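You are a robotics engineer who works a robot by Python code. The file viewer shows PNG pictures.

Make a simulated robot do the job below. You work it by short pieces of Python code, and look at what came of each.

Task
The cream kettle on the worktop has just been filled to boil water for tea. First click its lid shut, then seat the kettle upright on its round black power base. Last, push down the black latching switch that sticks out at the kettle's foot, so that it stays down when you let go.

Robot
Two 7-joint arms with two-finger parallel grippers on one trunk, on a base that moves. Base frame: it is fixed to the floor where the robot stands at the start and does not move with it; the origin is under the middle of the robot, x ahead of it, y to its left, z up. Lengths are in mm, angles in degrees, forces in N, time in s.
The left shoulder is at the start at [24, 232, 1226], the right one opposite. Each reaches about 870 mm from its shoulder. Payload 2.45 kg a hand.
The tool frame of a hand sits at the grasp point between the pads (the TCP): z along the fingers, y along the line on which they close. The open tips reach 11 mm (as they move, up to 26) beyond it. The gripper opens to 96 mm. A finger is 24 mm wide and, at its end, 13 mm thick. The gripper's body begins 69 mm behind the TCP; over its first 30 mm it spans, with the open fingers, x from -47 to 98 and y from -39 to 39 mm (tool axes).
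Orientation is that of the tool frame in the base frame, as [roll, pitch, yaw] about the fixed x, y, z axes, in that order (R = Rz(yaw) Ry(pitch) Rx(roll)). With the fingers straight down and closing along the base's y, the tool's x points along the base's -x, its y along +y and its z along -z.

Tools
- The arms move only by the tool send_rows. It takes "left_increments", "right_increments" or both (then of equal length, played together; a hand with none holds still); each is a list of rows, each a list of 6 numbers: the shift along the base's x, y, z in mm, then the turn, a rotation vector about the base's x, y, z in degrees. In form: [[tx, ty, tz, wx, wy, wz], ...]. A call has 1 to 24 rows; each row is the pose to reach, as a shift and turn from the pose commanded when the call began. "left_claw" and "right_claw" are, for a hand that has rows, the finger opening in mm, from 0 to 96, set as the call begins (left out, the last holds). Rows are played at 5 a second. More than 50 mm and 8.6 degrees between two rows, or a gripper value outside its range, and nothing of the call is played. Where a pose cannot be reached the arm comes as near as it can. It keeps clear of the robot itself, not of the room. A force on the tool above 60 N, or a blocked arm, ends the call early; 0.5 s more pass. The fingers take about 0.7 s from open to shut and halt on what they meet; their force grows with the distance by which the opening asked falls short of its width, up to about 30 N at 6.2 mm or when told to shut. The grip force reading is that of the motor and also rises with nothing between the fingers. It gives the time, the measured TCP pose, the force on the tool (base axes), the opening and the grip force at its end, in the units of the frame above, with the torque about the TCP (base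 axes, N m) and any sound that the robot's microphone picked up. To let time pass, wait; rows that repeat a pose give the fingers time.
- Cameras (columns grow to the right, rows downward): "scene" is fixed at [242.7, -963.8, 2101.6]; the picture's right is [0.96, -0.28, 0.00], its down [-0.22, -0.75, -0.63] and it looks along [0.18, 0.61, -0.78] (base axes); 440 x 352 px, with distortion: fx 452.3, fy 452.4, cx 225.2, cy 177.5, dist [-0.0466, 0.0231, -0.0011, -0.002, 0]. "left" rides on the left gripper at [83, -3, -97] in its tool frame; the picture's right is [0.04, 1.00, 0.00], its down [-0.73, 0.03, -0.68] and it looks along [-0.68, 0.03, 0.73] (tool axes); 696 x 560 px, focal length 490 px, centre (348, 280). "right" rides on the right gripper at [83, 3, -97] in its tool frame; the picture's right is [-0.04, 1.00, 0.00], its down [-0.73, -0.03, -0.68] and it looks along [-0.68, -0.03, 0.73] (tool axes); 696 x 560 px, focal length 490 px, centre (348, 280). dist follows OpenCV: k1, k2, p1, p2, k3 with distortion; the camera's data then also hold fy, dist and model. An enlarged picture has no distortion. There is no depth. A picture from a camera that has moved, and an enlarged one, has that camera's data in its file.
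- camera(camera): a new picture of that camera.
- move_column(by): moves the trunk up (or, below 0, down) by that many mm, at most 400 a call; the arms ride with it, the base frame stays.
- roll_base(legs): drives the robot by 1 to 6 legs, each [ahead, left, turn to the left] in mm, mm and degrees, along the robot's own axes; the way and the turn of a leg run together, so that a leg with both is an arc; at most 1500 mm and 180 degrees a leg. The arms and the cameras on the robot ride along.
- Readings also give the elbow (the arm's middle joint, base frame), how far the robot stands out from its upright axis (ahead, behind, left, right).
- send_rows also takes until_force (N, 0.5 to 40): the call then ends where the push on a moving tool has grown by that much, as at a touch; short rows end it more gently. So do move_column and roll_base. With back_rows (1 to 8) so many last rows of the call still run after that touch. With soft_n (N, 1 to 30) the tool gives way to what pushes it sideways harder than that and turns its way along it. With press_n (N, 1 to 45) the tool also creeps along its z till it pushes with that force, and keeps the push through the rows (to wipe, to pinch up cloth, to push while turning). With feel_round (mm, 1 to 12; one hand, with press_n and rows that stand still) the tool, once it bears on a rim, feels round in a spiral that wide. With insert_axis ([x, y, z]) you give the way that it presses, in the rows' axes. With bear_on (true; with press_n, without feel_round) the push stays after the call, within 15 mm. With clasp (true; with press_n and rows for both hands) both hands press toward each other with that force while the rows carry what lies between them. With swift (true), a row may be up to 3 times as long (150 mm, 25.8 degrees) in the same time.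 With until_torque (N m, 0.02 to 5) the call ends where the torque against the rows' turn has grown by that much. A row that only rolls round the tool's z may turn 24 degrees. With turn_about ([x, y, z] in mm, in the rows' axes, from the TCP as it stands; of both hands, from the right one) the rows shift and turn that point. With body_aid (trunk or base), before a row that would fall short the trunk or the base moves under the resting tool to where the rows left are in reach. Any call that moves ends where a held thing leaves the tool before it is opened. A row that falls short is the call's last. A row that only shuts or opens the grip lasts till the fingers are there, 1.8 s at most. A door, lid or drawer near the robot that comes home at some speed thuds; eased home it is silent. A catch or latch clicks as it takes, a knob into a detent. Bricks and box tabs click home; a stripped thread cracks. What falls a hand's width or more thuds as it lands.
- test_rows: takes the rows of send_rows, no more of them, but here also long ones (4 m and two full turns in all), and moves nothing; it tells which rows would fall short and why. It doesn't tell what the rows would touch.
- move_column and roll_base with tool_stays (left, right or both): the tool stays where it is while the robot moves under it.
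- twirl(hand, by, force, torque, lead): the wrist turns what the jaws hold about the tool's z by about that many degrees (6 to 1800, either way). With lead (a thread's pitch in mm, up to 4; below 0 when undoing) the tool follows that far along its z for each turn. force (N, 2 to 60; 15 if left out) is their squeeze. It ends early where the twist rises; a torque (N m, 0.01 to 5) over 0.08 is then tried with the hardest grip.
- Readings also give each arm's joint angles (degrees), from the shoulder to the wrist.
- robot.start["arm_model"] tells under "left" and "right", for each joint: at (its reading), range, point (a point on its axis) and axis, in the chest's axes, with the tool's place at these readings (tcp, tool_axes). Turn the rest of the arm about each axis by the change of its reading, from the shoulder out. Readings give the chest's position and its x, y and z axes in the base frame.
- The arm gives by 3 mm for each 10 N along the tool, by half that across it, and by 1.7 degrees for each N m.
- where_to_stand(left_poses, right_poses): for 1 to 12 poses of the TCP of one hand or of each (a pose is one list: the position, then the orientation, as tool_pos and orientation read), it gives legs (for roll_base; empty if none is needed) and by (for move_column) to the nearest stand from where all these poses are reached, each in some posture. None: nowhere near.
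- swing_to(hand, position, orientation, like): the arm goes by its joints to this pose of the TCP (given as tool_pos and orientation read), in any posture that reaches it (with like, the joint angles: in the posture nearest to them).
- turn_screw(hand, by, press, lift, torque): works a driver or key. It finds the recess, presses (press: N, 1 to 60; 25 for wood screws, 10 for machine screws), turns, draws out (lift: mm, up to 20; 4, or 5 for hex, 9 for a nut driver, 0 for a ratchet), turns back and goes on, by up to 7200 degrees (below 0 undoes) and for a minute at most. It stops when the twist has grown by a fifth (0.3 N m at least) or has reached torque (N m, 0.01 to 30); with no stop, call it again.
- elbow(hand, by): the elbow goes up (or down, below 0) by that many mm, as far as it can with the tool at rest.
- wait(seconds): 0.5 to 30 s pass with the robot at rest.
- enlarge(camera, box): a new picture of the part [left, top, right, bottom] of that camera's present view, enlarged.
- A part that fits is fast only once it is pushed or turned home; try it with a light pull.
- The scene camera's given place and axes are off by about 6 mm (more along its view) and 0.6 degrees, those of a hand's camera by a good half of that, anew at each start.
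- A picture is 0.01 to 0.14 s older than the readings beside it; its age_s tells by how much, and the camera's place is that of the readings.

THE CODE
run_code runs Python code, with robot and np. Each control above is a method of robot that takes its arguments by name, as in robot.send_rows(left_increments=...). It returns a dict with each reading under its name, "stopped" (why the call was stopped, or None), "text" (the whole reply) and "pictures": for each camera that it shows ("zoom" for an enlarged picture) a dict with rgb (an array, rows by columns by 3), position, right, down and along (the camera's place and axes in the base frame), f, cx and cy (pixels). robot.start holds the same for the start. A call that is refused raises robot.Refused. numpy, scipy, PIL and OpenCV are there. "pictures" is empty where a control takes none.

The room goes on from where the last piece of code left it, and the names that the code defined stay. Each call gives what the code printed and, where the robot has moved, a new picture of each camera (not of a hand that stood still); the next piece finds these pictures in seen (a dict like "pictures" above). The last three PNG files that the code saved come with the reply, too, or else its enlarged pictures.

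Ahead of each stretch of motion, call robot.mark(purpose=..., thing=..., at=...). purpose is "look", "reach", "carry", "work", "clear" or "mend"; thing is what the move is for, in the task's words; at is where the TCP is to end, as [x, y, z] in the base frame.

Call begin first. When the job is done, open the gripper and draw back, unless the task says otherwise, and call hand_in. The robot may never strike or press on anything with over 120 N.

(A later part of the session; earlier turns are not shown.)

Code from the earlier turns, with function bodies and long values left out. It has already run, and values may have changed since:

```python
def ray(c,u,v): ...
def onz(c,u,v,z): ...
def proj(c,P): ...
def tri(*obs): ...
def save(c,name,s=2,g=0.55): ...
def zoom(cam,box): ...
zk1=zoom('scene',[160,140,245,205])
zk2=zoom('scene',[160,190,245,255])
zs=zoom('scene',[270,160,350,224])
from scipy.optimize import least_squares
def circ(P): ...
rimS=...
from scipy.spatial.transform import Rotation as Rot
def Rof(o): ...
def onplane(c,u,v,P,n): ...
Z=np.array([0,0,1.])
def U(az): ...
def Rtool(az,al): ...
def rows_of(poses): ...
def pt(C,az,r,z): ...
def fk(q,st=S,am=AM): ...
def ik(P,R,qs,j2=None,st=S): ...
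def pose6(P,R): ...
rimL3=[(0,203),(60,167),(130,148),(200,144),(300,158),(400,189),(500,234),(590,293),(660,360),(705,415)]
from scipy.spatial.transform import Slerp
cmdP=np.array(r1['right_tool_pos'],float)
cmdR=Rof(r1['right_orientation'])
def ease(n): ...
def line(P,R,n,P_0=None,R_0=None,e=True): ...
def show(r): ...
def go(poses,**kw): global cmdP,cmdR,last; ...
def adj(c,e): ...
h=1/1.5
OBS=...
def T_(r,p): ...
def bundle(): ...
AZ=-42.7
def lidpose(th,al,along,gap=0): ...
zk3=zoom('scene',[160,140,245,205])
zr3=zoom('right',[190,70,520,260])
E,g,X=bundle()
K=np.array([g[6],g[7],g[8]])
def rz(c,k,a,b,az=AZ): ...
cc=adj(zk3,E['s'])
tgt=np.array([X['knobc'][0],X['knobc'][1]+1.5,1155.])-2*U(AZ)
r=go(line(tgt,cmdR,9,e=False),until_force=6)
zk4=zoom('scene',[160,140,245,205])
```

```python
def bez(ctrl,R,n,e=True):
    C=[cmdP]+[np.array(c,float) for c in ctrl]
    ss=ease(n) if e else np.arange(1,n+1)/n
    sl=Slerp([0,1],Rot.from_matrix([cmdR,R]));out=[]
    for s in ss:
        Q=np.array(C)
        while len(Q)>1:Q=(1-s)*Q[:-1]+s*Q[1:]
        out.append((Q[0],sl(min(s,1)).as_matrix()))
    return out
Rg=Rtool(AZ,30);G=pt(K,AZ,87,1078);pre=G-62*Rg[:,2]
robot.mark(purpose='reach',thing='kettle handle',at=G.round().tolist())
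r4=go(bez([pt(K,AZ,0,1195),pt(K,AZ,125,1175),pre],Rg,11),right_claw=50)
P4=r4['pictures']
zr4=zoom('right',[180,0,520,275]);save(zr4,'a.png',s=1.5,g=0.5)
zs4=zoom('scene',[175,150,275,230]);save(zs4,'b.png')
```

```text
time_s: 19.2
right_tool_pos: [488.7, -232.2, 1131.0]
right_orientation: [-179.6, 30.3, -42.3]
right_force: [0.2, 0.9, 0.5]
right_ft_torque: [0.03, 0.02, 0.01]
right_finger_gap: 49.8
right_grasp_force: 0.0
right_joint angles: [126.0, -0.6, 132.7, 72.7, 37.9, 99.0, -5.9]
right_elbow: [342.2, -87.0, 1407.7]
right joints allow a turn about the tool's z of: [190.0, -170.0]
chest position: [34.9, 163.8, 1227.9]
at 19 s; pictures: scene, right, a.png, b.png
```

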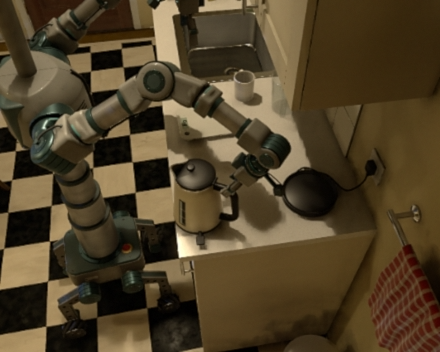

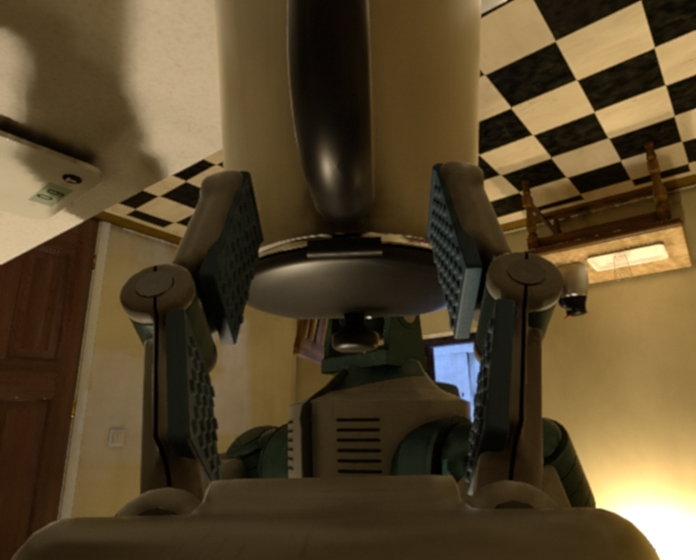

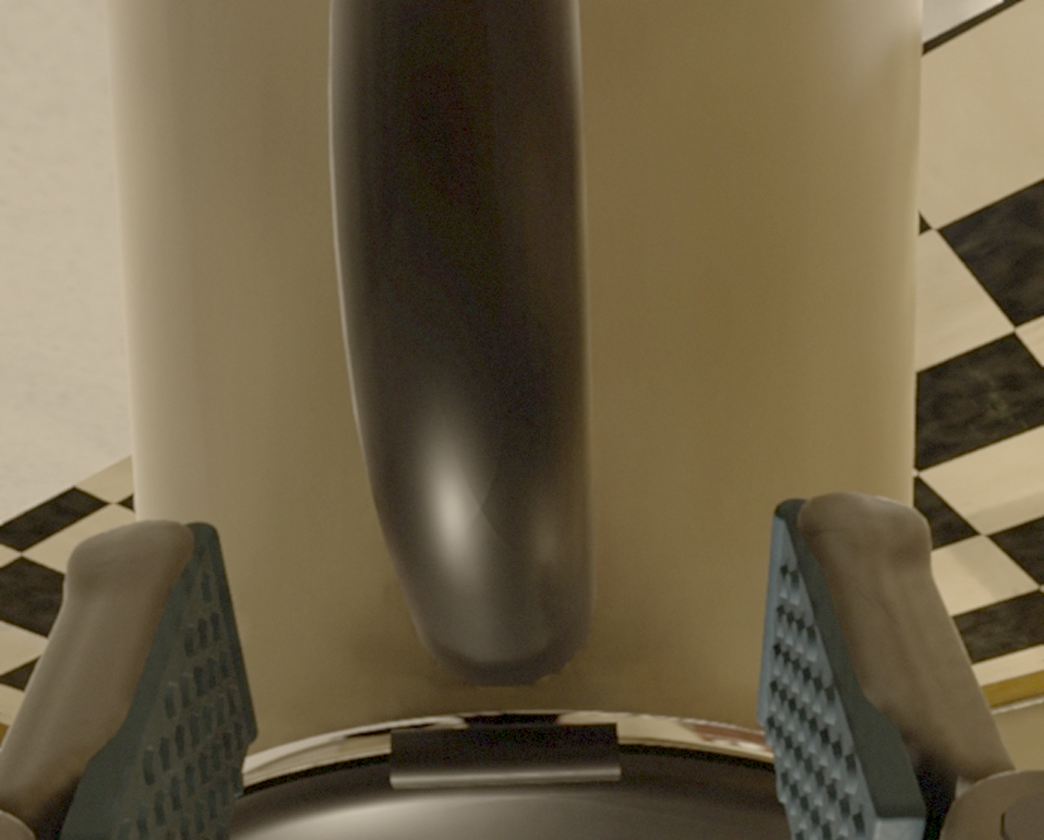

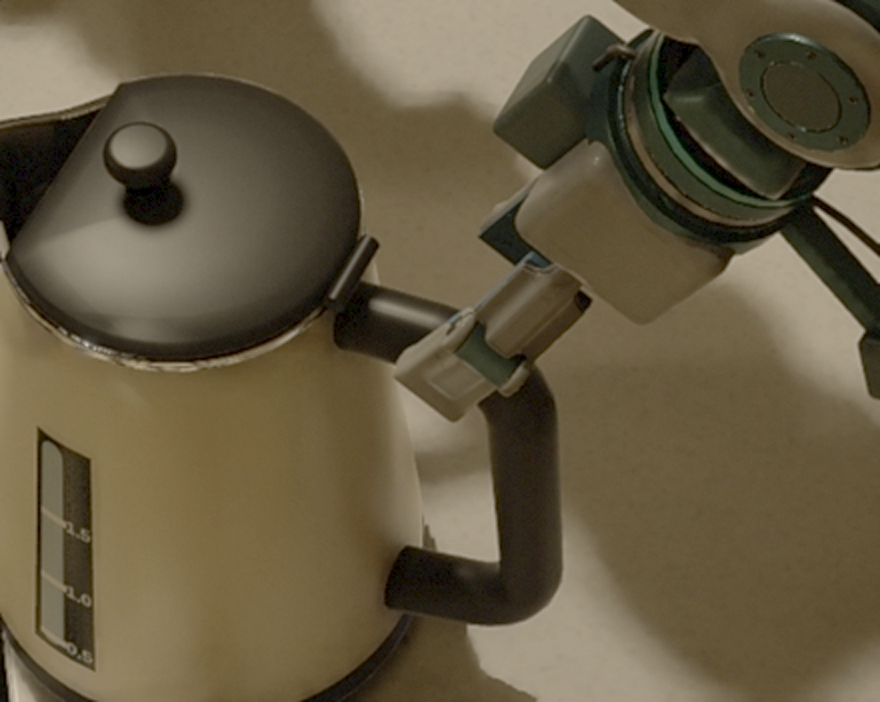

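```python
c=adj(zr4,E['r']);u=U(AZ);n=np.array([-u[1],u[0],0])
def loc(P): d=np.array(P)-K;return np.array([d@u,d@n,P[2]]).round(1)
print('tcp',loc(r4['right_tool_pos']),'cmd',loc(cmdP),'cam',loc(c['position']))
for uv in [(108,20),(120,250),(133,480),(922,60),(918,250),(914,470)]:
    p,d=ray(c,uv[0]*h,uv[1]*h);t=((K-p)[:2]@d[:2])/(d[:2]@d[:2]);Q=p+t*d
    print(uv,'wall r',np.linalg.norm((Q-K)[:2]).round(1),'z',Q[2].round())
for uvs,rr in [(((330,50),(580,40)),124),(((338,270),(587,260)),120),(((372,490),(594,480)),104),(((418,630),(592,625)),66),(((390,760),(620,752)),64)]:
    a,b=[loc(onplane(c,x*h,y*h,K+rr*u,u)) for x,y in uvs];print(rr,(a+b)/2,'width',abs(a[1]-b[1]).round(1))
cs=adj(zs4,E['s'])
print('hinge',loc(tri((cs,377/2,243/2),(c,390*h,760*h))[0]),loc(tri((cs,335/2,305/2),(c,620*h,752*h))[0]))
cs=adj(zk1,E['s'])
for uv in [(600,440),(622,545),(648,700),(143,460),(140,650)]:
    p,d=ray(cs,uv[0]/2,uv[1]/2)
    # cone of slope 0.105: radius at z=1062
    ts=np.arange(1000,1700,.5);Q=p+ts[:,None]*d;rr=np.linalg.norm(Q[:,:2]-K[:2],axis=1)+0.1*(Q[:,2]-1062);i=rr.argmin();print(uv,rr[i].round(1),Q[i,2].round())
Rm=Rof(r4['right_orientation']);T=np.array(r4['right_tool_pos'])
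for (x,y),yy in [((215,525),-25),((257,737),-25),((778,502),25),((759,720),25)]:
    p,d=ray(c,x*h,y*h);p=Rm.T@(p-T);d=Rm.T@d;print('pad',(p+d*(yy-p[1])/d[1]).round(1))
```

```text
tcp [ 117.6   -1.6 1131. ] cmd [ 118.    -0.  1131.7] cam [ 236.1   -7.4 1172.2]
(108, 20) wall r 74.3 z 950.0
(120, 250) wall r 69.2 z 997.0
(133, 480) wall r 64.3 z 1040.0
(922, 60) wall r 78.0 z 963.0
(918, 250) wall r 73.9 z 1001.0
(914, 470) wall r 69.6 z 1041.0
124 [ 124.     0.6 1058.2] width 23.5
120 [ 120.     0.2 1079.7] width 23.0
104 [ 104.    -0.8 1093.2] width 22.2
66 [  66.    -1.5 1090.5] width 21.7
64 [  64.    -1.3 1106.9] width 28.2
hinge [  65.4   12.8 1107.7] [  64.4  -15.4 1107. ]
(600, 440) 64.4 1059.0
(622, 545) 65.4 1009.0
(648, 700) 65.0 929.0
(143, 460) 65.2 1066.0
(140, 650) 64.8 976.0
pad [ 11.2 -25.   26.8]
pad [-13.6 -25.   26.8]
pad [17.5 25.  16.5]
pad [-5.2 25.  16.3]
at 19 s; pictures: none, as the robot has not moved
```

```python
K=K-2.0*n;AZ=-41.7
Rg=Rtool(AZ,30);G=pt(K,AZ,88,1079)
robot.mark(purpose='reach',thing='kettle handle',at=G.round().tolist())
r=go(line(G,Rg,6))
r5=go([(G,Rg)]*2,right_claw=0)
P5=r5['pictures']
zs5=zoom('scene',[165,150,275,255]);save(zs5,'b.png')
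```

```text
time_s: 20.7
right_tool_pos: [467.0, -211.7, 1078.9]
right_orientation: [179.9, 30.3, -41.7]
right_force: [0.2, -0.1, 0.0]
right_ft_torque: [-0.02, 0.01, 0.01]
right_finger_gap: 49.8
right_grasp_force: 0.0
right_joint angles: [121.8, -6.5, 130.3, 82.8, 43.8, 92.9, -12.5]
right_elbow: [355.0, -52.3, 1382.3]
right joints allow a turn about the tool's z of: [190.0, -170.0]
chest position: [35.0, 163.0, 1226.7]
time_s: 21.7
right_tool_pos: [467.3, -211.7, 1078.5]
right_orientation: [180.0, 30.2, -41.6]
right_force: [1.3, 1.5, 0.3]
right_mean force: [1.04, 0.57, -0.09]
right_ft_torque: [-0.03, -0.01, -0.02]
right_finger_gap: 22.3
right_grasp_force: 30.0
right_joint angles: [121.8, -6.5, 130.3, 82.9, 43.9, 92.8, -12.6]
right_elbow: [355.3, -49.6, 1386.2]
right joints allow a turn about the tool's z of: [190.0, -170.0]
chest position: [35.1, 163.1, 1226.7]
at 22 s; pictures: scene, right, b.png
```

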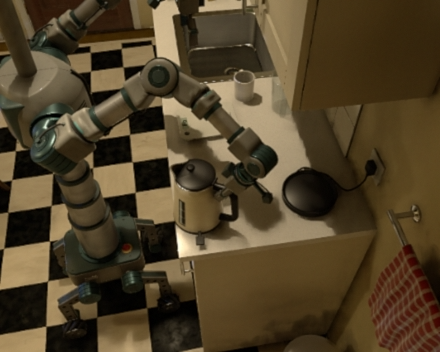

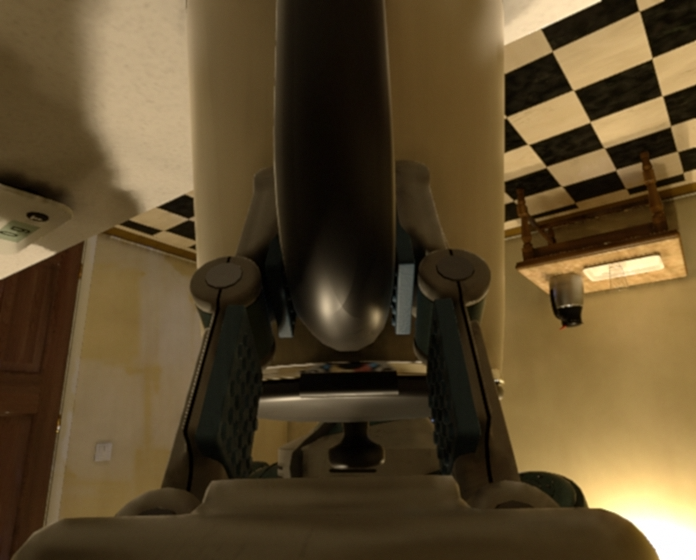

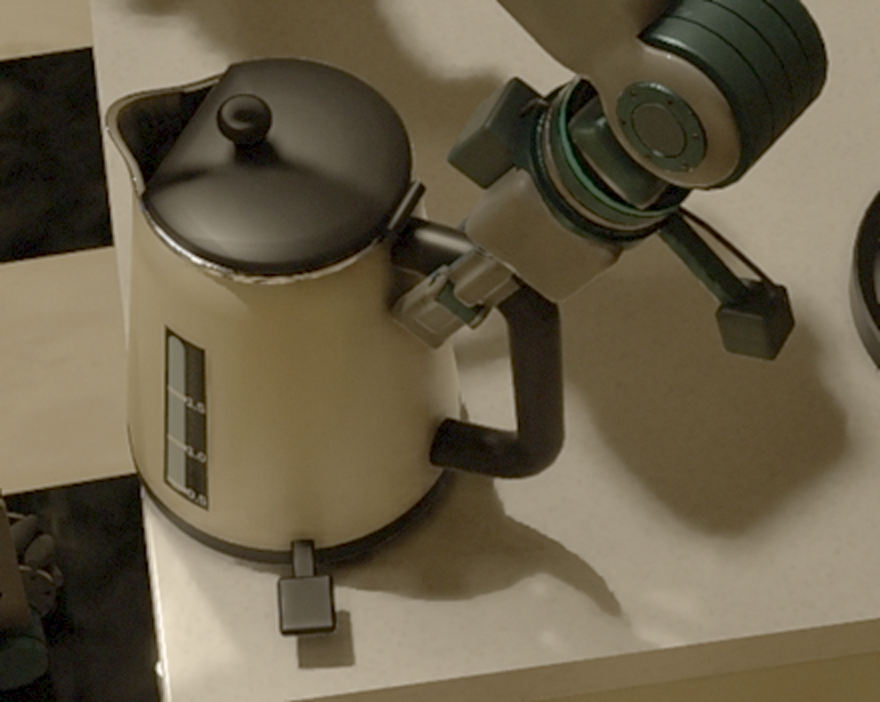

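```python
B=np.array([g[0],g[1],g[4]]);print(B)
AZ2=-145
robot.mark(purpose='carry',thing='kettle',at=pt(B,AZ2,88,1100).round().tolist())
ps=bez([G+[0,0,30],G+[22,0,48]],Rg,8)
r6=go(ps)
P6=r6['pictures']
zs6=zoom('scene',[165,140,275,245]);save(zs6,'b.png')
```

```text
[ 770.7 -186.9  923.3]
time_s: 23.9
right_tool_pos: [490.5, -211.6, 1125.5]
right_orientation: [-179.9, 29.6, -41.7]
right_force: [-0.6, 0.3, -13.2]
right_ft_torque: [-0.55, -0.58, 0.02]
right_finger_gap: 22.3
right_grasp_force: 29.7
right_joint angles: [123.9, -6.2, 128.4, 75.8, 43.1, 99.7, -8.7]
right_elbow: [350.8, -56.6, 1397.2]
right joints allow a turn about the tool's z of: [190.0, -170.0]
chest position: [36.8, 161.5, 1226.1]
at 24 s; pictures: scene, right, b.png
```

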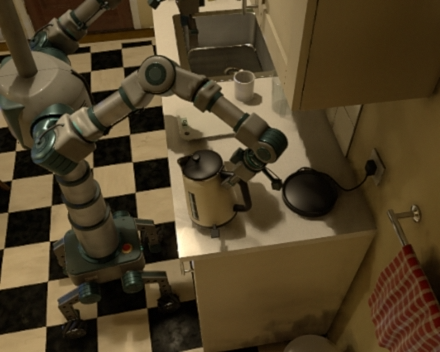

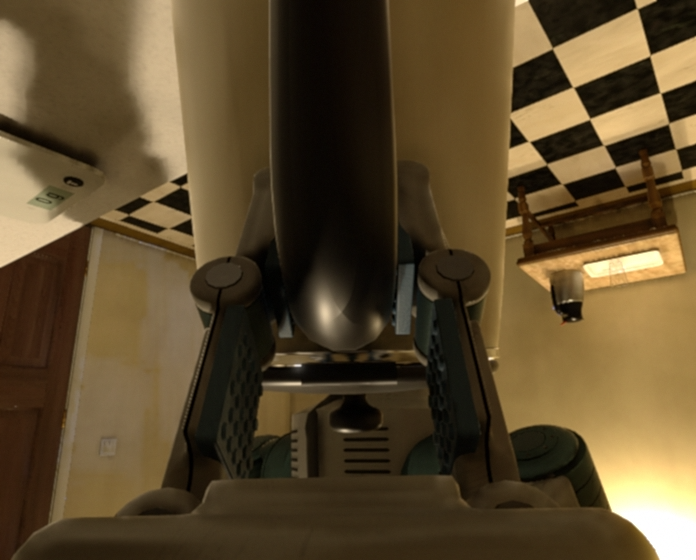

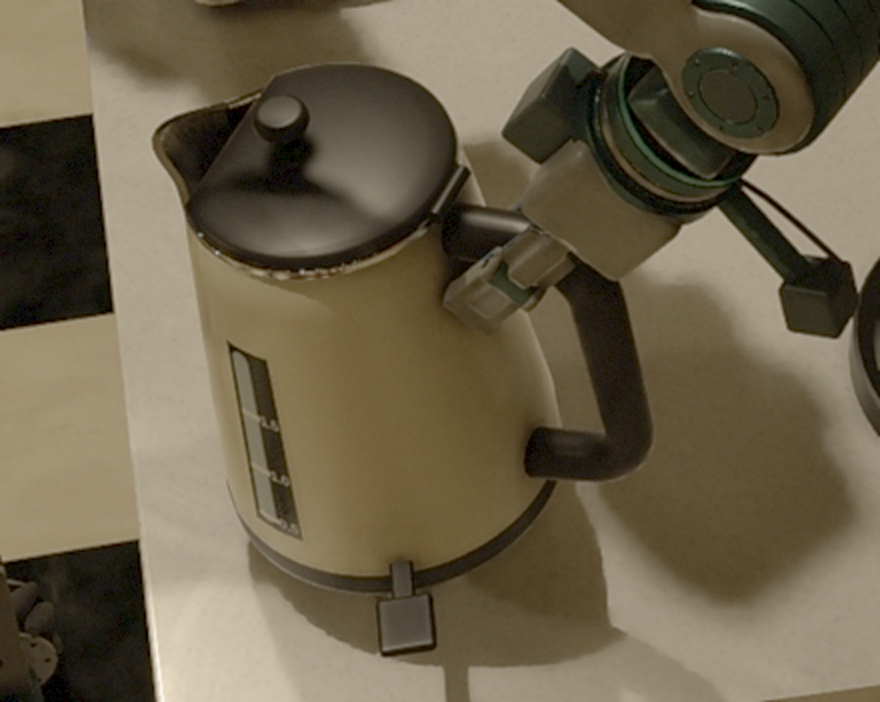

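```python
def snap(c,k,uv,P):
    p,d=ray(adj(c,E[k]),*uv);return p+d*((P-p)@d)
M={'knob':snap(zs5,'s',(244/2,120/2),X['knobc']),'h1':snap(zs5,'s',(423/2,187/2),X['h1']),'s1':snap(zs5,'s',(277/2,578/2),X['s1']),'s2':snap(zs5,'s',(331/2,575/2),X['s2']),'s3':snap(zs5,'s',(280/2,633/2),X['s3']),
's4':snap(zs5,'s',(335/2,630/2),X['s3']+X['s2']-X['s1']),'sp':snap(zs5,'s',(107/2,122/2),X['sp']),'l2':snap(zs5,'s',(145/2,196/2),X['l2c']),
'rknob':snap(P5['right'],'r',(356.5,455),X['knobc']),'rh1':snap(P5['right'],'r',(299,396),X['h1']+[0,0,3]),'rh2':snap(P5['right'],'r',(398,393),X['h2']+[0,0,3])}
def fitpose(obs,R0=np.eye(3),t0=None,extra=None):
    def f(x):
        R=Rot.from_rotvec(x[3:],degrees=True).as_matrix()@R0
        res=[(proj(adj(c,E[k]),x[:3]+R@(M[m]-K))[0]-uv)/s for m,k,c,uv,s in obs]
        res=np.concatenate(res)
        return res if extra is None else np.concatenate([res,extra(x[:3],R)])
    s=least_squares(f,np.r_[K if t0 is None else t0,0,0,0])
    R=Rot.from_rotvec(s.x[3:],degrees=True).as_matrix()@R0
    print('foot centre',s.x[:3],'axis lean deg',np.degrees(R[:2,2]),'res',s.fun)
    return s.x[:3],R
o=[(m,'s',zs6,np.array(uv)/2,1) for m,uv in dict(knob=(281,119),h1=(467,171),s1=(376,598),s2=(431,592),s3=(381,655),s4=(436,650),sp=(153,141),l2=(187,207)).items()]
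o+=[(m,'r',P6['right'],np.array(uv),3) for m,uv in dict(rknob=(355.5,418),rh1=(302,386),rh2=(395,383)).items()]
F6,R6=fitpose(o)
rv=Rot.from_matrix(R6).as_rotvec(degrees=True);u=U(AZ);n=np.cross(Z,u);print('rot u,n,z',rv@u,rv@n,rv[2])
Rm=Rof(r6['right_orientation']);T=np.array(r6['right_tool_pos'])
Ft=Rm.T@(F6-T);Rkt=Rm.T@R6;print('foot in tool',Ft)
tipc=R6.T@(T_(r6,(-12,11,25))-F6);print('tip corner in kettle',np.hypot(*tipc[:2]),tipc[2]+K[2])
```

```text
Traceback (most recent call last):
  File "code23", line 6, in <module>
    'rknob':snap(P5['right'],'r',(356.5,455),X['knobc']),'rh1':snap(P5['right'],'r',(299,396),X['h1']+[0,0,3]),'rh2':snap(P5['right'],'r',(398,393),X['h2']+[0,0,3])}
                 ~~^^^^^^^^^
KeyError: 'right'
at 24 s; pictures: none, as the robot has not moved
```

```python
cr=robot.camera(camera='right')['pictures']['right'];P6={'right':cr}
def camat(r):
    Rd=Rof(r['right_orientation'])@Rof(r6['right_orientation']).T
    d=dict(cr);d['position']=np.array(r['right_tool_pos'])+Rd@(cr['position']-np.array(r6['right_tool_pos']))
    for k in('right','down','along'):d[k]=Rd@cr[k]
    return d
P5={'right':camat(r5)}
M={'knob':snap(zs5,'s',(244/2,120/2),X['knobc']),'h1':snap(zs5,'s',(423/2,187/2),X['h1']),'s1':snap(zs5,'s',(277/2,578/2),X['s1']),'s2':snap(zs5,'s',(331/2,575/2),X['s2']),'s3':snap(zs5,'s',(280/2,633/2),X['s3']),
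's4':snap(zs5,'s',(335/2,630/2),X['s3']+X['s2']-X['s1']),'sp':snap(zs5,'s',(107/2,122/2),X['sp']),'l2':snap(zs5,'s',(145/2,196/2),X['l2c']),
'rknob':snap(P5['right'],'r',(356.5,455),X['knobc']),'rh1':snap(P5['right'],'r',(299,396),X['h1']+[0,0,3]),'rh2':snap(P5['right'],'r',(398,393),X['h2']+[0,0,3])}
def fitpose(obs,R0=np.eye(3),t0=None,extra=None):
    def f(x):
        R=Rot.from_rotvec(x[3:],degrees=True).as_matrix()@R0
        res=[(proj(adj(c,E[k]),x[:3]+R@(M[m]-K))[0]-uv)/s for m,k,c,uv,s in obs]
        res=np.concatenate(res)
        return res if extra is None else np.concatenate([res,extra(x[:3],R)])
    s=least_squares(f,np.r_[K if t0 is None else t0,0,0,0])
    R=Rot.from_rotvec(s.x[3:],degrees=True).as_matrix()@R0
    print('foot centre',s.x[:3],'axis lean deg',np.degrees(R[:2,2]),'res',s.fun)
    return s.x[:3],R
o=[(m,'s',zs6,np.array(uv)/2,1) for m,uv in dict(knob=(281,119),h1=(467,171),s1=(376,598),s2=(431,592),s3=(381,655),s4=(436,650),sp=(153,141),l2=(187,207)).items()]
o+=[(m,'r',P6['right'],np.array(uv),3) for m,uv in dict(rknob=(355.5,418),rh1=(302,386),rh2=(395,383)).items()]
F6,R6=fitpose(o)
rv=Rot.from_matrix(R6).as_rotvec(degrees=True);u=U(AZ);n=np.cross(Z,u);print('rot u,n,z',rv@u,rv@n,rv[2])
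Rm=Rof(r6['right_orientation']);T=np.array(r6['right_tool_pos'])
Ft=Rm.T@(F6-T);Rkt=Rm.T@R6;print('foot in tool',Ft)
tipc=R6.T@(T_(r6,(-12,11,25))-F6);print('tip corner in kettle',np.hypot(*tipc[:2]),tipc[2]+K[2])
```

```text
foot centre [ 448.6 -170.8  938.1] axis lean deg [-7.2  5.8] res [-0.7  0.7  0.  -0.  -0.5  0.8 -0.5  0.1 -0.8 -1.  -0.2 -2.2  1.8  2.8  0.5 -0.   0.1  0.4 -0.7  0.4  0.1  0.4]
rot u,n,z 0.4316718754245908 -9.24926791113917 0.009661272551901523
foot in tool [ 41.8  -2.2 191.8]
tip corner in kettle 63.92346929688712 1065.7265429026238
at 24 s; pictures: none, as the robot has not moved
```

```python
def toolfor(F,Rk):
    Rt=Rk@Rkt.T;return np.array(F)-Rt@Ft,Rt
def Rz(a): return Rot.from_euler('z',a,degrees=True).as_matrix()
sm=lambda s:(lambda t:3*t*t-2*t**3)(np.clip(s,0,1))
dR=Rm.T@cmdR;dP=cmdP-T;print(Rot.from_matrix(dR).as_rotvec(degrees=True),dP)
ps=[];N=24
for i in range(1,N+1):
    s=i/N
    sy=0.4*min(1,s/0.9)+0.6*sm(s/0.9);st=sm(s**1.15)
    F=F6+(B-F6)*st;F[2]=F6[2]+(960-F6[2])*sm(s/0.35)-6*sm((s-0.8)/0.2)
    Rk=Rz((AZ2-AZ)*sy)@Rot.from_rotvec(rv*(1-1.03*sm(s/0.35)),degrees=True).as_matrix()
    p,R=toolfor(F,Rk);ps.append((p+dP*[1-s,1-s,1],R@dR))
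print(robot.test_rows(right_increments=rows_of(ps))['text'])
for p,R in ps[2::3]:print(p,'wrist',p-207*R[:,2])
```

```text
[-0.1 -0.4  0. ] [-0.8  0.3  1.5]
every row is in reach
[ 496.6 -224.4 1130.4] wrist [ 567.9 -310.9 1304.4]
[ 516.3 -247.9 1135.2] wrist [ 571.  -361.9 1299.1]
[ 538.4 -262.5 1136.7] wrist [ 557.4 -392.9 1296.4]
[ 567.8 -264.3 1136.7] wrist [ 544.4 -394.  1296.4]
[ 605.5 -258.  1136.7] wrist [ 543.7 -374.3 1296.4]
[ 646.4 -247.2 1136.7] wrist [ 556.6 -343.6 1296.4]
[ 680.8 -237.5 1134.8] wrist [ 575.4 -316.5 1294.5]
[ 697.5 -236.8 1130.7] wrist [ 590.3 -313.4 1290.4]
at 24 s; pictures: scene
```

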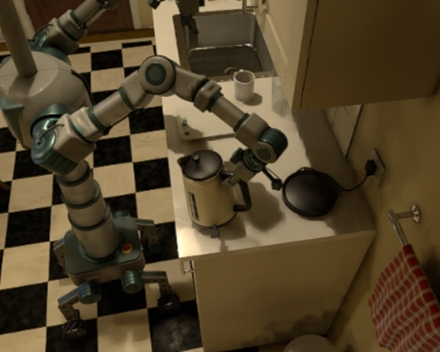

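```python
robot.mark(purpose='carry',thing='kettle',at=(ps[-1][0]-[0,0,32]).round().tolist())
r7=go(ps)
zs7=zoom('scene',[260,115,385,225]);save(zs7,'a.png',s=2.5)
zs7b=zoom('scene',[270,160,350,224]);save(zs7b,'b.png',s=2,g=0.4)
zl7=zoom('left',[0,120,180,265]);save(zl7,'c.png',s=1.5,g=0.4)
```

```text
time_s: 29.8
right_tool_pos: [698.2, -237.5, 1129.1]
right_orientation: [179.0, 39.6, -145.5]
right_force: [-0.3, -0.9, -14.1]
right_ft_torque: [-0.56, 0.68, -0.01]
right_finger_gap: 22.3
right_grasp_force: 30.0
right_joint angles: [118.2, 0.0, 126.9, 64.7, 89.5, 73.7, 83.6]
right_elbow: [362.2, -92.9, 1367.0]
right joints allow a turn about the tool's z of: [80.0, -260.0]
chest position: [38.2, 160.6, 1226.2]
at 30 s; pictures: scene, right, a.png, b.png, c.png
```

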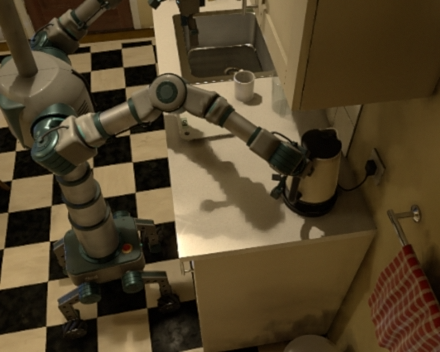

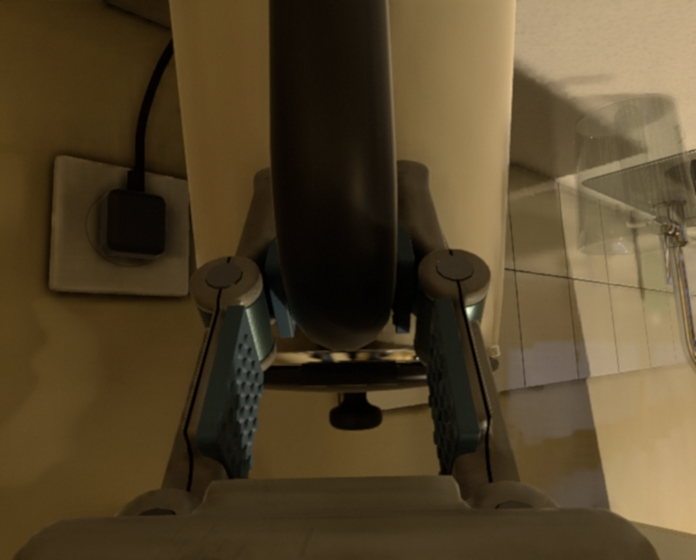

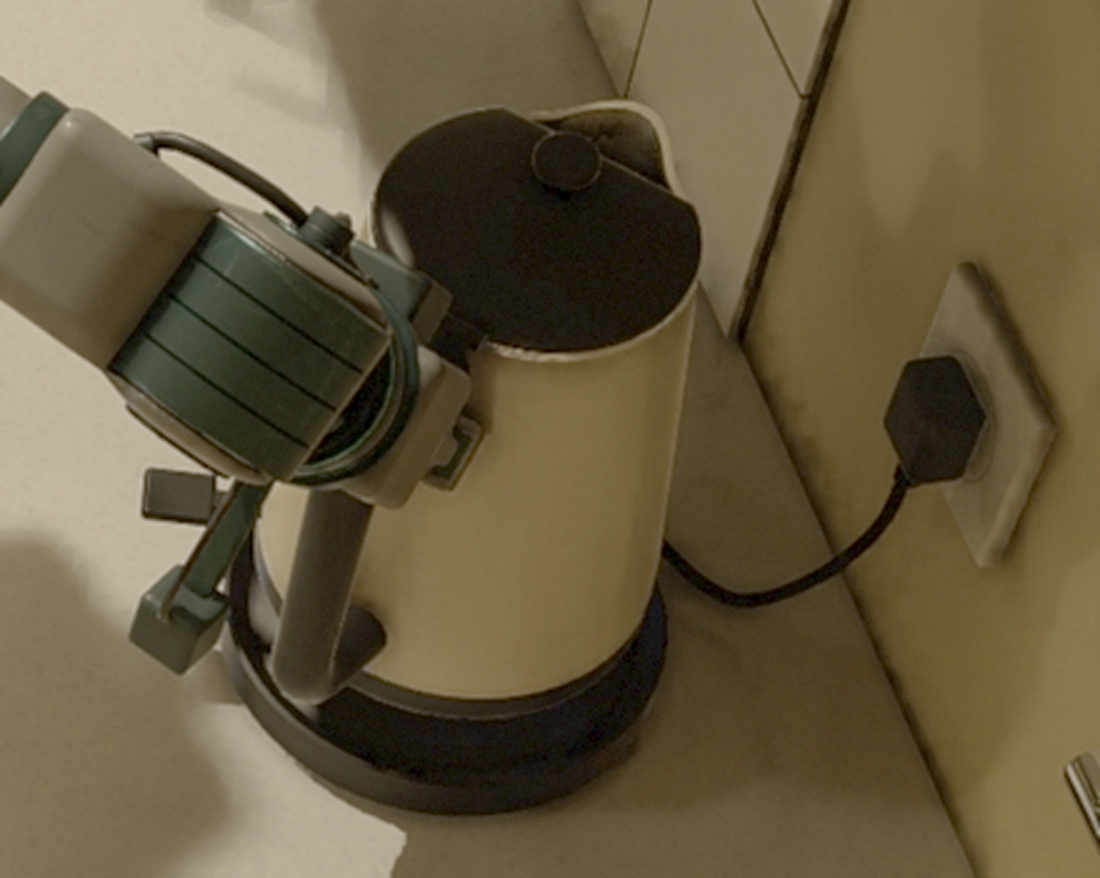

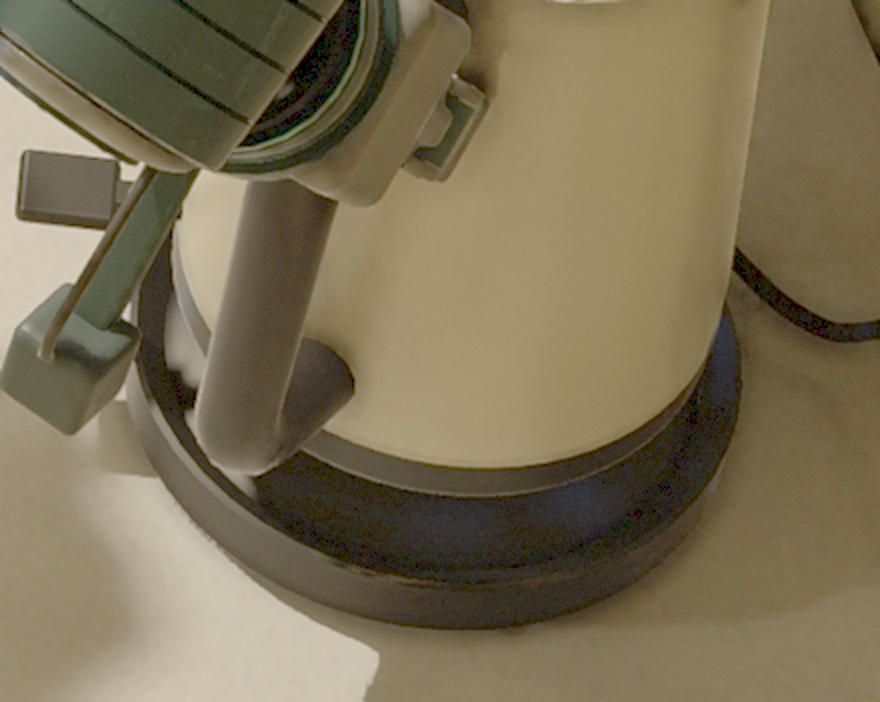

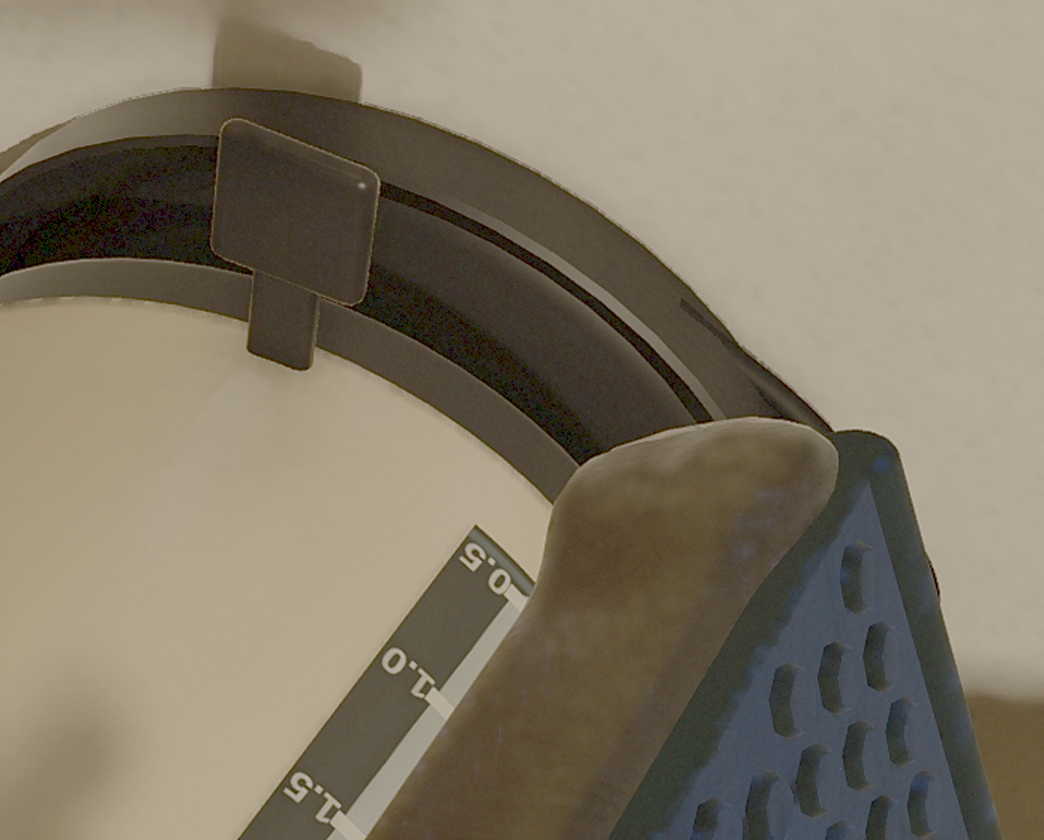

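```python
fS=np.array([(178,300),(200,345),(305,450),(360,476),(430,493),(490,496),(560,486),(620,461),(670,420),(700,378)])/2
fL=np.array([(0,273),(60,262),(120,257),(180,260),(240,273),(380,320),(450,358),(520,410),(575,460)])*h
rS=np.array([(490,346),(540,355),(590,354),(640,337),(680,302),(699,260)])/2.5
Rm=Rof(r7['right_orientation']);F7p=T_(r7,Ft);R7p=Rm@Rkt;print('by arm',F7p,np.degrees(R7p[:2,2]))
def cres(c,k,uvs,C,nrm,rad):
    cc=adj(c,E[k]);return [np.linalg.norm(onplane(cc,a,b,C,nrm)-C)-rad for a,b in uvs]
for rad in (76,77,78.6):
    s=least_squares(lambda x:cres(zs7b,'s',fS,x,Z,rad)+cres(zl7,'l',fL,x,Z,rad),F7p);print(rad,s.x,s.cost)
s=least_squares(lambda x:cres(zs7b,'s',fS,x[:3],Z,x[3])+cres(zl7,'l',fL,x[:3],Z,x[3]),np.r_[F7p,78]);print(s.x,s.cost)
s=least_squares(lambda x:cres(zs,'s',np.array(rimS)/2,x[:3],Z,x[3])+cres(zl7,'l',(np.array(rimL3)+[3,2])*h,x[:3],Z,x[3]),np.r_[B,89]);print('base',s.x,s.cost)
o=[('knob','s',zs7,np.array((567,161))/2.5,1),('l2','s',zs7,np.array((503,108))/2.5,1.5),('s3','s',zs7b,np.array((21,151))/2,2),('s4','s',zs7b,np.array((16,217))/2,2),('s1','s',zs7b,np.array((119,160))/2,2),
('s1','l',zl7,np.array((362,307))*h,4),('s2','l',zl7,np.array((210,252))*h,4)]
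o+=[(m,'r',camat(r7),np.array(uv),3) for m,uv in dict(rknob=(356,416),rh1=(302,385),rh2=(395,382)).items()]
F7,R7=fitpose(o,R7p,F7p,lambda F,R:cres(zs7b,'s',fS,F,R[:,2],77.5)+cres(zl7,'l',fL,F,R[:,2],77.5)+cres(zs7,'s',rS,F+196*R[:,2],R[:,2],59))
```

```text
by arm [ 771.8 -185.6  954.6] [-0.4 -0.8]
76 [ 765.6 -189.5  960.7] 14.280191542672638
77 [ 765.8 -189.1  961.9] 8.908504842999633
78.6 [ 766.1 -188.6  963.9] 4.65245838417547
[ 766.2 -188.4  964.7   79.2] 4.3119614354748625
base [ 770.5 -187.9  932.3   89.3] 6.056103840427284
foot centre [ 768.6 -187.3  957.5] axis lean deg [ 0.5 -0.3] res [-1.6 -2.8 -1.8 -1.1  1.   0.5  0.8  0.8  0.2  0.   0.2  0.6  2.3  0.5  0.1  3.2 -1.   5.4 -0.   5.5  1.5 -0.4 -1.5 -1.5 -1.8 -1.9 -1.5 -1.3 -0.8  0.4  3.8
  2.1  1.4  0.7 -0.7 -1.8 -2.5 -3.6 -3.8  0.1 -0.6 -0.6 -1.5 -2.2 -0.9]
at 30 s; pictures: none, as the robot has not moved
```

```python
ps=[(cmdP+[1.5*min(1,d/15),0,-d],cmdR) for d in (4,9,14,18,22,25,27.5,30,32,34,36,38,40,42,44)]
r8=go(ps,until_force=12)
zs8=zoom('scene',[270,160,350,224]);save(zs8,'b.png',s=2,g=0.4)
zl8=zoom('left',[0,120,180,265]);save(zl8,'c.png',s=1.5,g=0.4)
```

```text
time_s: 33.4
right_tool_pos: [697.6, -239.1, 1092.3]
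right_orientation: [179.5, 40.5, -145.1]
right_force: [0.9, 1.0, -7.3]
right_ft_torque: [-0.42, 0.44, 0.01]
right_finger_gap: 22.3
right_grasp_force: 29.7
right_joint angles: [113.7, -0.4, 125.2, 65.5, 95.9, 73.9, 79.8]
right_elbow: [373.1, -87.0, 1340.2]
right joints allow a turn about the tool's z of: [90.0, -250.0]
chest position: [37.0, 163.7, 1224.9]
stopped in row 15 (right hand): the force on the tool changed by as much as was asked; the commanded pose now lies on the row's line, as far along as the tool got
at 33 s; pictures: scene, right, b.png, c.png
```

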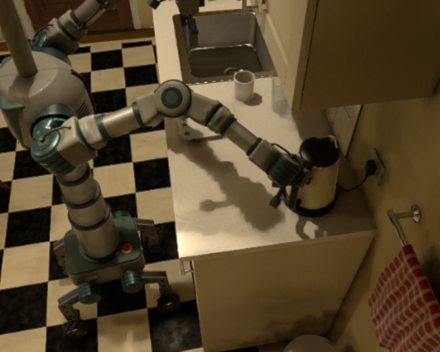

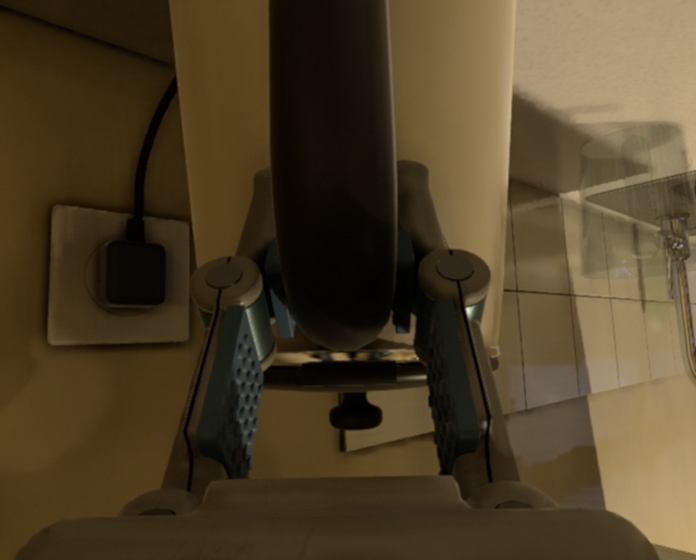

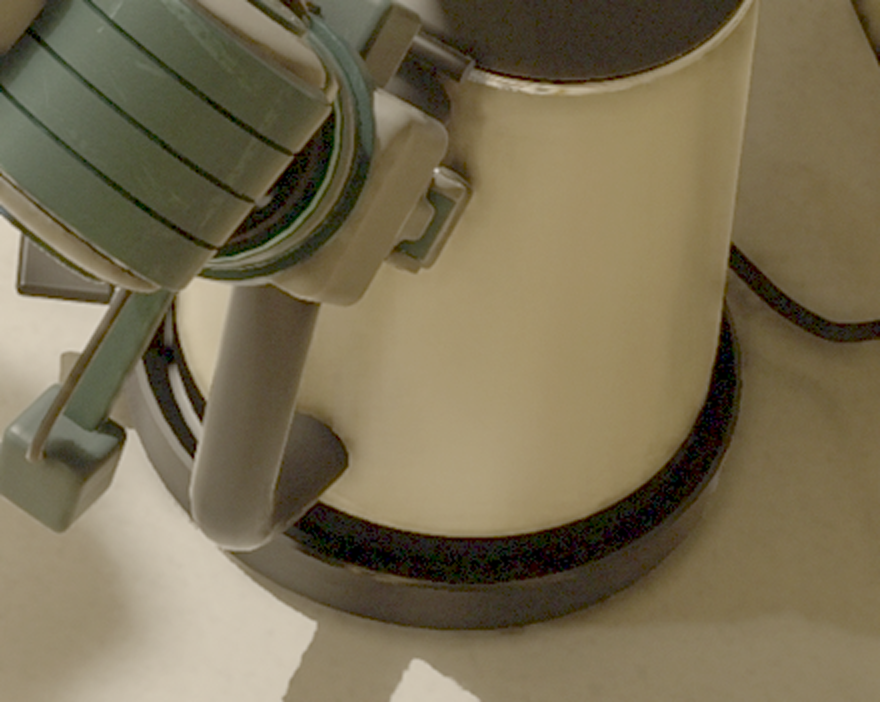

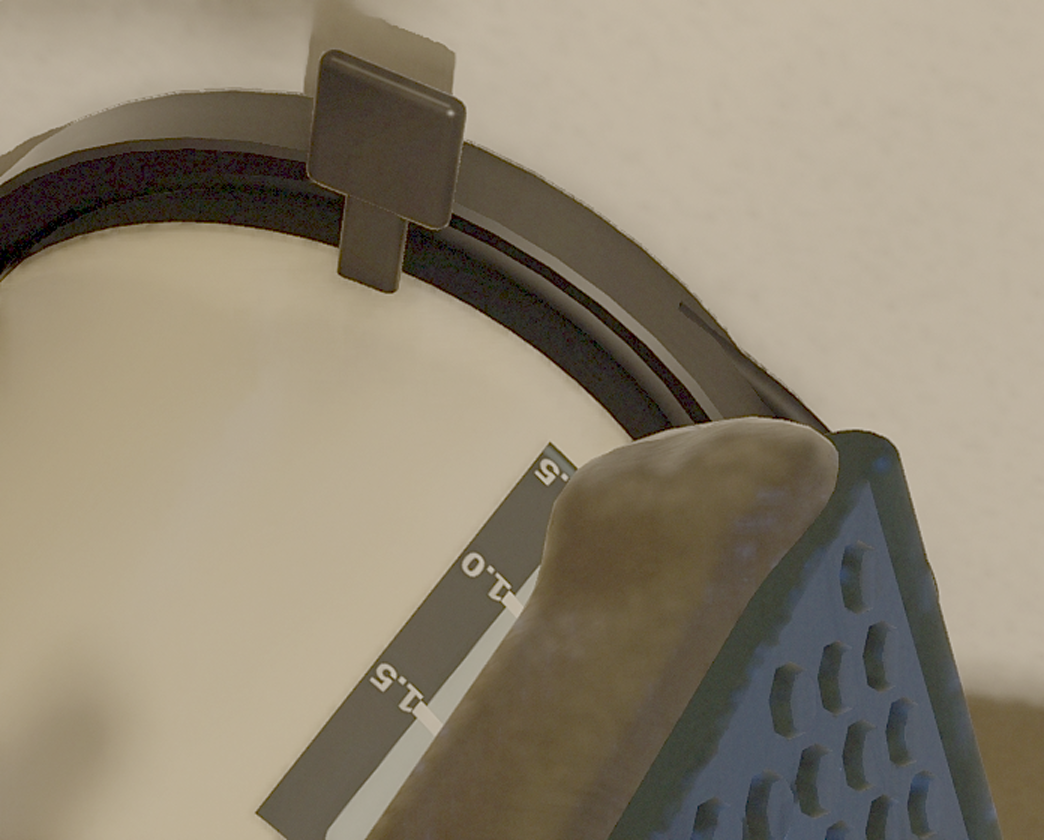

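```python
tS=np.array([(175,320),(185,365),(205,400),(330,505),(400,530),(470,537),(540,530),(610,505),(670,460),(705,400)])/2
tL=np.array([(10,270),(60,242),(130,225),(200,222),(280,231),(420,270),(500,312),(570,368),(630,435)])*h
s=least_squares(lambda x:cres(zs8,'s',tS,x[:3],Z,x[3])+cres(zl8,'l',tL,x[:3],Z,x[3]),np.r_[B,78]);print('cream edge',s.x,s.cost)
s=least_squares(lambda x:cres(zs,'s',np.array(rimS)/2,x[:3],Z,x[3])+cres(zl8,'l',(np.array(rimL3)+[2,4])*h,x[:3],Z,x[3]),np.r_[B,89]);print('base',s.x,s.cost)
Rm=Rof(r8['right_orientation']);print('by arm',T_(r8,Ft),np.degrees((Rm@Rkt)[:2,2]))
cs=adj(zs8,E['s']);cl=adj(zl8,E['l'])
print('s4',tri((cs,18/2,290/2),(cl,323*h,55*h)))
sw=(M['s1']+M['s2']+M['s3']+M['s4'])/4;print('switch by arm',T_(r8,Ft)+Rm@Rkt@(sw-K))
```

```text
cream edge [ 769.8 -187.5  942.1   79.4] 4.479115479238945
base [ 770.6 -187.6  931.7   89.4] 7.864319474538533
by arm [ 774.  -186.5  919.3] [-1.3 -1. ]
s4 (array([ 650.6, -146.7,  948.8]), [0.4, 0.4])
switch by arm [ 670.8 -140.4  943.4]
at 33 s; pictures: none, as the robot has not moved
```

```python
B=np.array([770.6,-187.5,921.])
Rs=Rtool(-182,20);SW=np.array([665.,-139.5,948.5])
Ts=SW-Rs@np.array([11,0,26.])
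back=cmdP-78*cmdR[:,2]
ps1=[(cmdP+[0,0,-1.5],cmdR)]*2+line(back,cmdR,5,P_0=cmdP+[0,0,-1.5])
keep=(cmdP,cmdR);cmdP=back
pre=Ts+[-10,0,42]
ps2=bez([back+[-45,35,15],pre+[-35,0,110],pre],Rs,12)
cmdP,cmdR=keep
t=robot.test_rows(right_increments=rows_of(ps1+ps2+[(Ts-[0,0,15],Rs)]))['text'];print(t)
for p,R in ps2:print(p,end=' ')
if t.startswith('every'):
    robot.mark(purpose='clear',thing='kettle',at=back.round().tolist())
    r=go(ps1,right_claw=50)
    zs9=zoom('scene',[260,115,385,225]);save(zs9,'a.png',s=2.5)
    zl9=zoom('left',[0,120,180,265]);save(zl9,'c.png',s=1.5,g=0.4)
```

```text
every row is in reach
[ 649.2 -262.  1153.7] [ 641.7 -252.4 1154.7] [ 634.9 -239.8 1153.8] [ 629.8 -224.7 1150.1] [ 626.9 -208.  1142.9] [ 626.4 -191.  1132. ] [ 628.3 -175.  1117.4] [ 632.3 -161.3 1099.5] [ 637.8 -150.8 1079.2] [ 644.2 -144.  1057.9] [ 650.6 -140.5 1037.1] [ 656.4 -139.6 1018.7] time_s: 35.2
right_tool_pos: [656.5, -269.2, 1153.0]
right_orientation: [179.3, 39.7, -145.3]
right_force: [-0.8, 0.6, 0.1]
right_ft_torque: [0.01, 0.0, 0.01]
right_finger_gap: 50.1
right_grasp_force: 0.1
right_joint angles: [120.4, 0.2, 120.8, 70.7, 91.5, 80.3, 78.4]
right_elbow: [356.0, -95.0, 1380.7]
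right joints allow a turn about the tool's z of: [90.0, -250.0]
chest position: [34.5, 163.7, 1224.7]
at 35 s; pictures: scene, right, a.png, c.png
```

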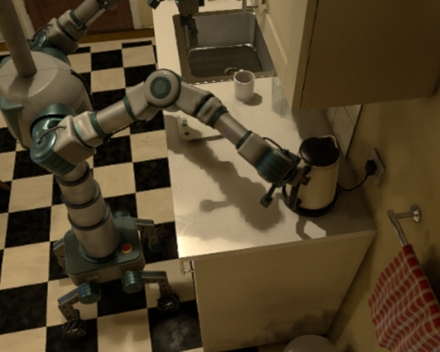

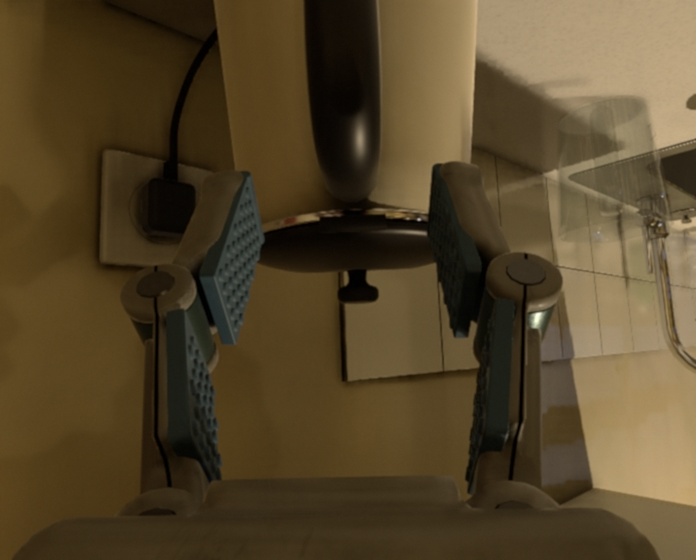

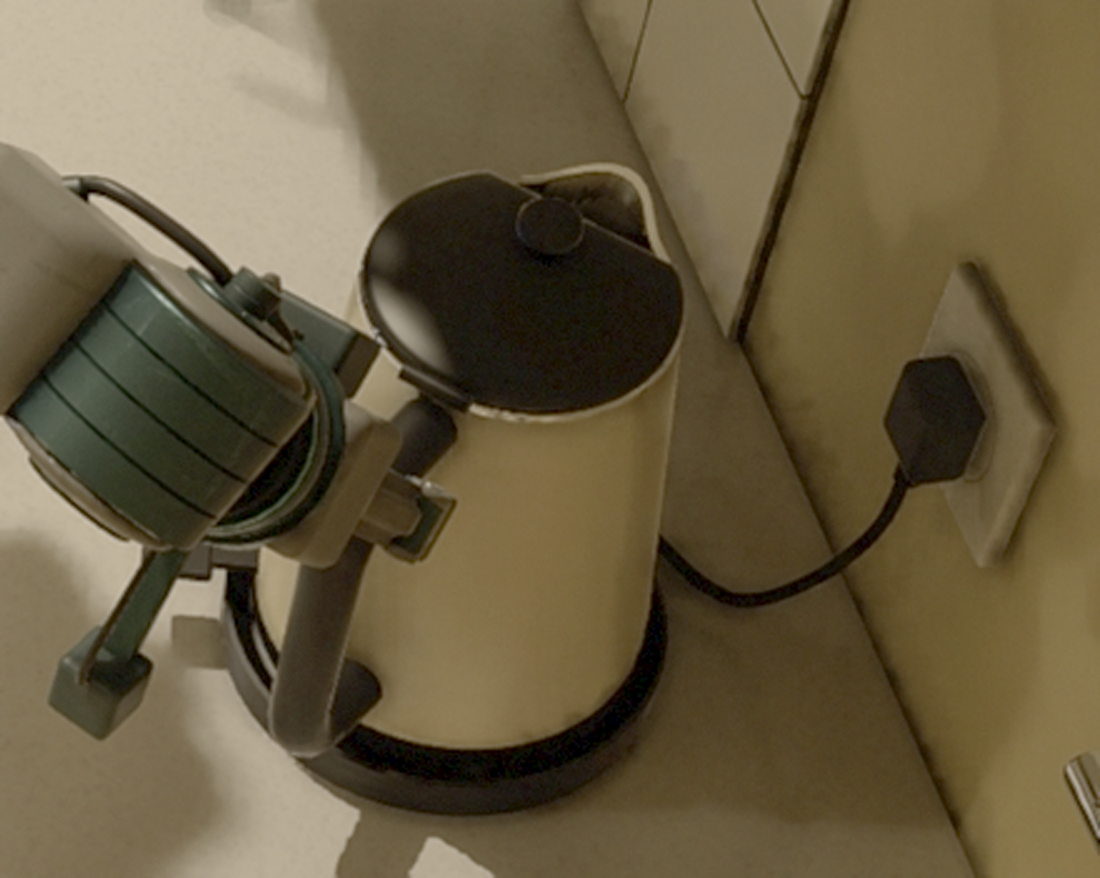

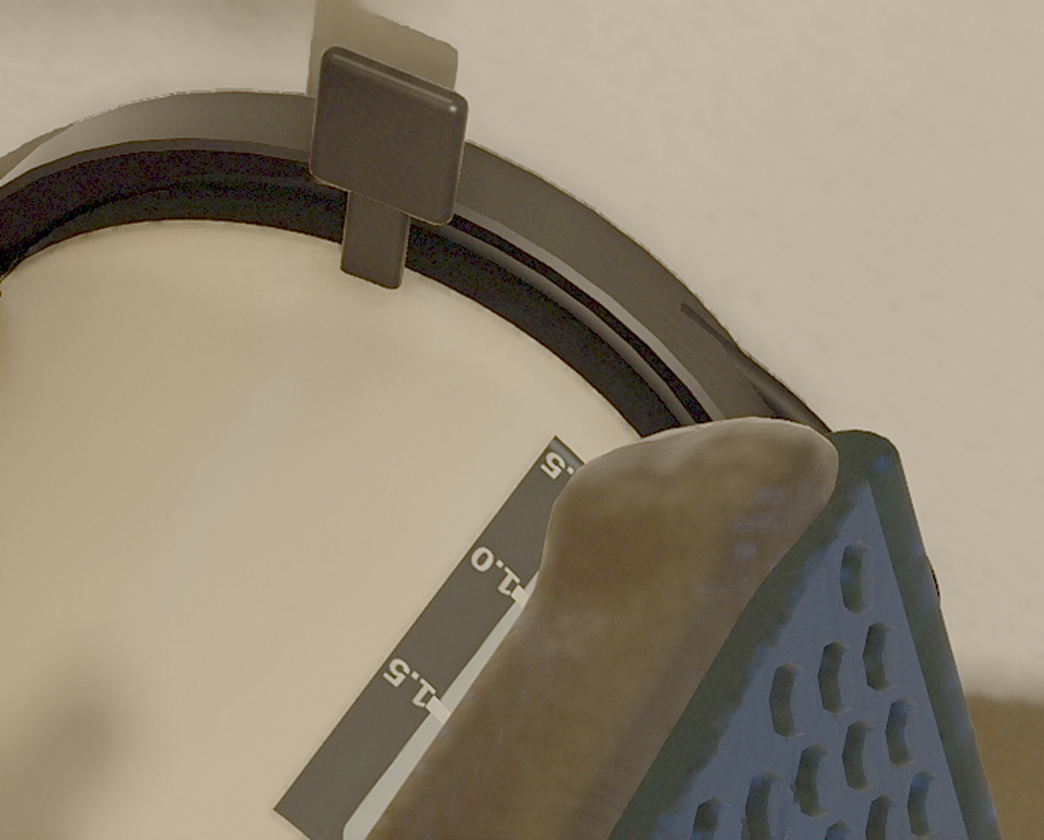

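```python
print('paddle',onz(adj(zl9,E['l']),388*h,142*h,948.5))
robot.mark(purpose='reach',thing='kettle switch',at=Ts.round().tolist())
r10=go(ps2,right_claw=0)
zs10=zoom('scene',[250,150,340,222]);save(zs10,'a.png',s=2)
zr10=zoom('right',[200,0,500,240]);save(zr10,'b.png',s=1.5,g=0.5)
zl10=zoom('left',[0,100,200,260]);save(zl10,'c.png',s=1.5,g=0.4)
```

```text
paddle [ 666.4 -142.1  948.5]
time_s: 38.5
right_tool_pos: [656.5, -136.4, 1020.0]
right_orientation: [-179.9, 19.3, 177.9]
right_force: [0.4, -0.3, 0.2]
right_ft_torque: [0.0, -0.01, -0.02]
right_finger_gap: 0.0
right_grasp_force: 23.5
right_joint angles: [115.6, -23.5, 131.9, 81.8, 77.1, 50.9, 129.9]
right_elbow: [354.8, 48.6, 1340.3]
right joints allow a turn about the tool's z of: [40.0, -310.0]
chest position: [34.0, 164.7, 1224.1]
at 39 s; pictures: scene, right, a.png, b.png, c.png
```

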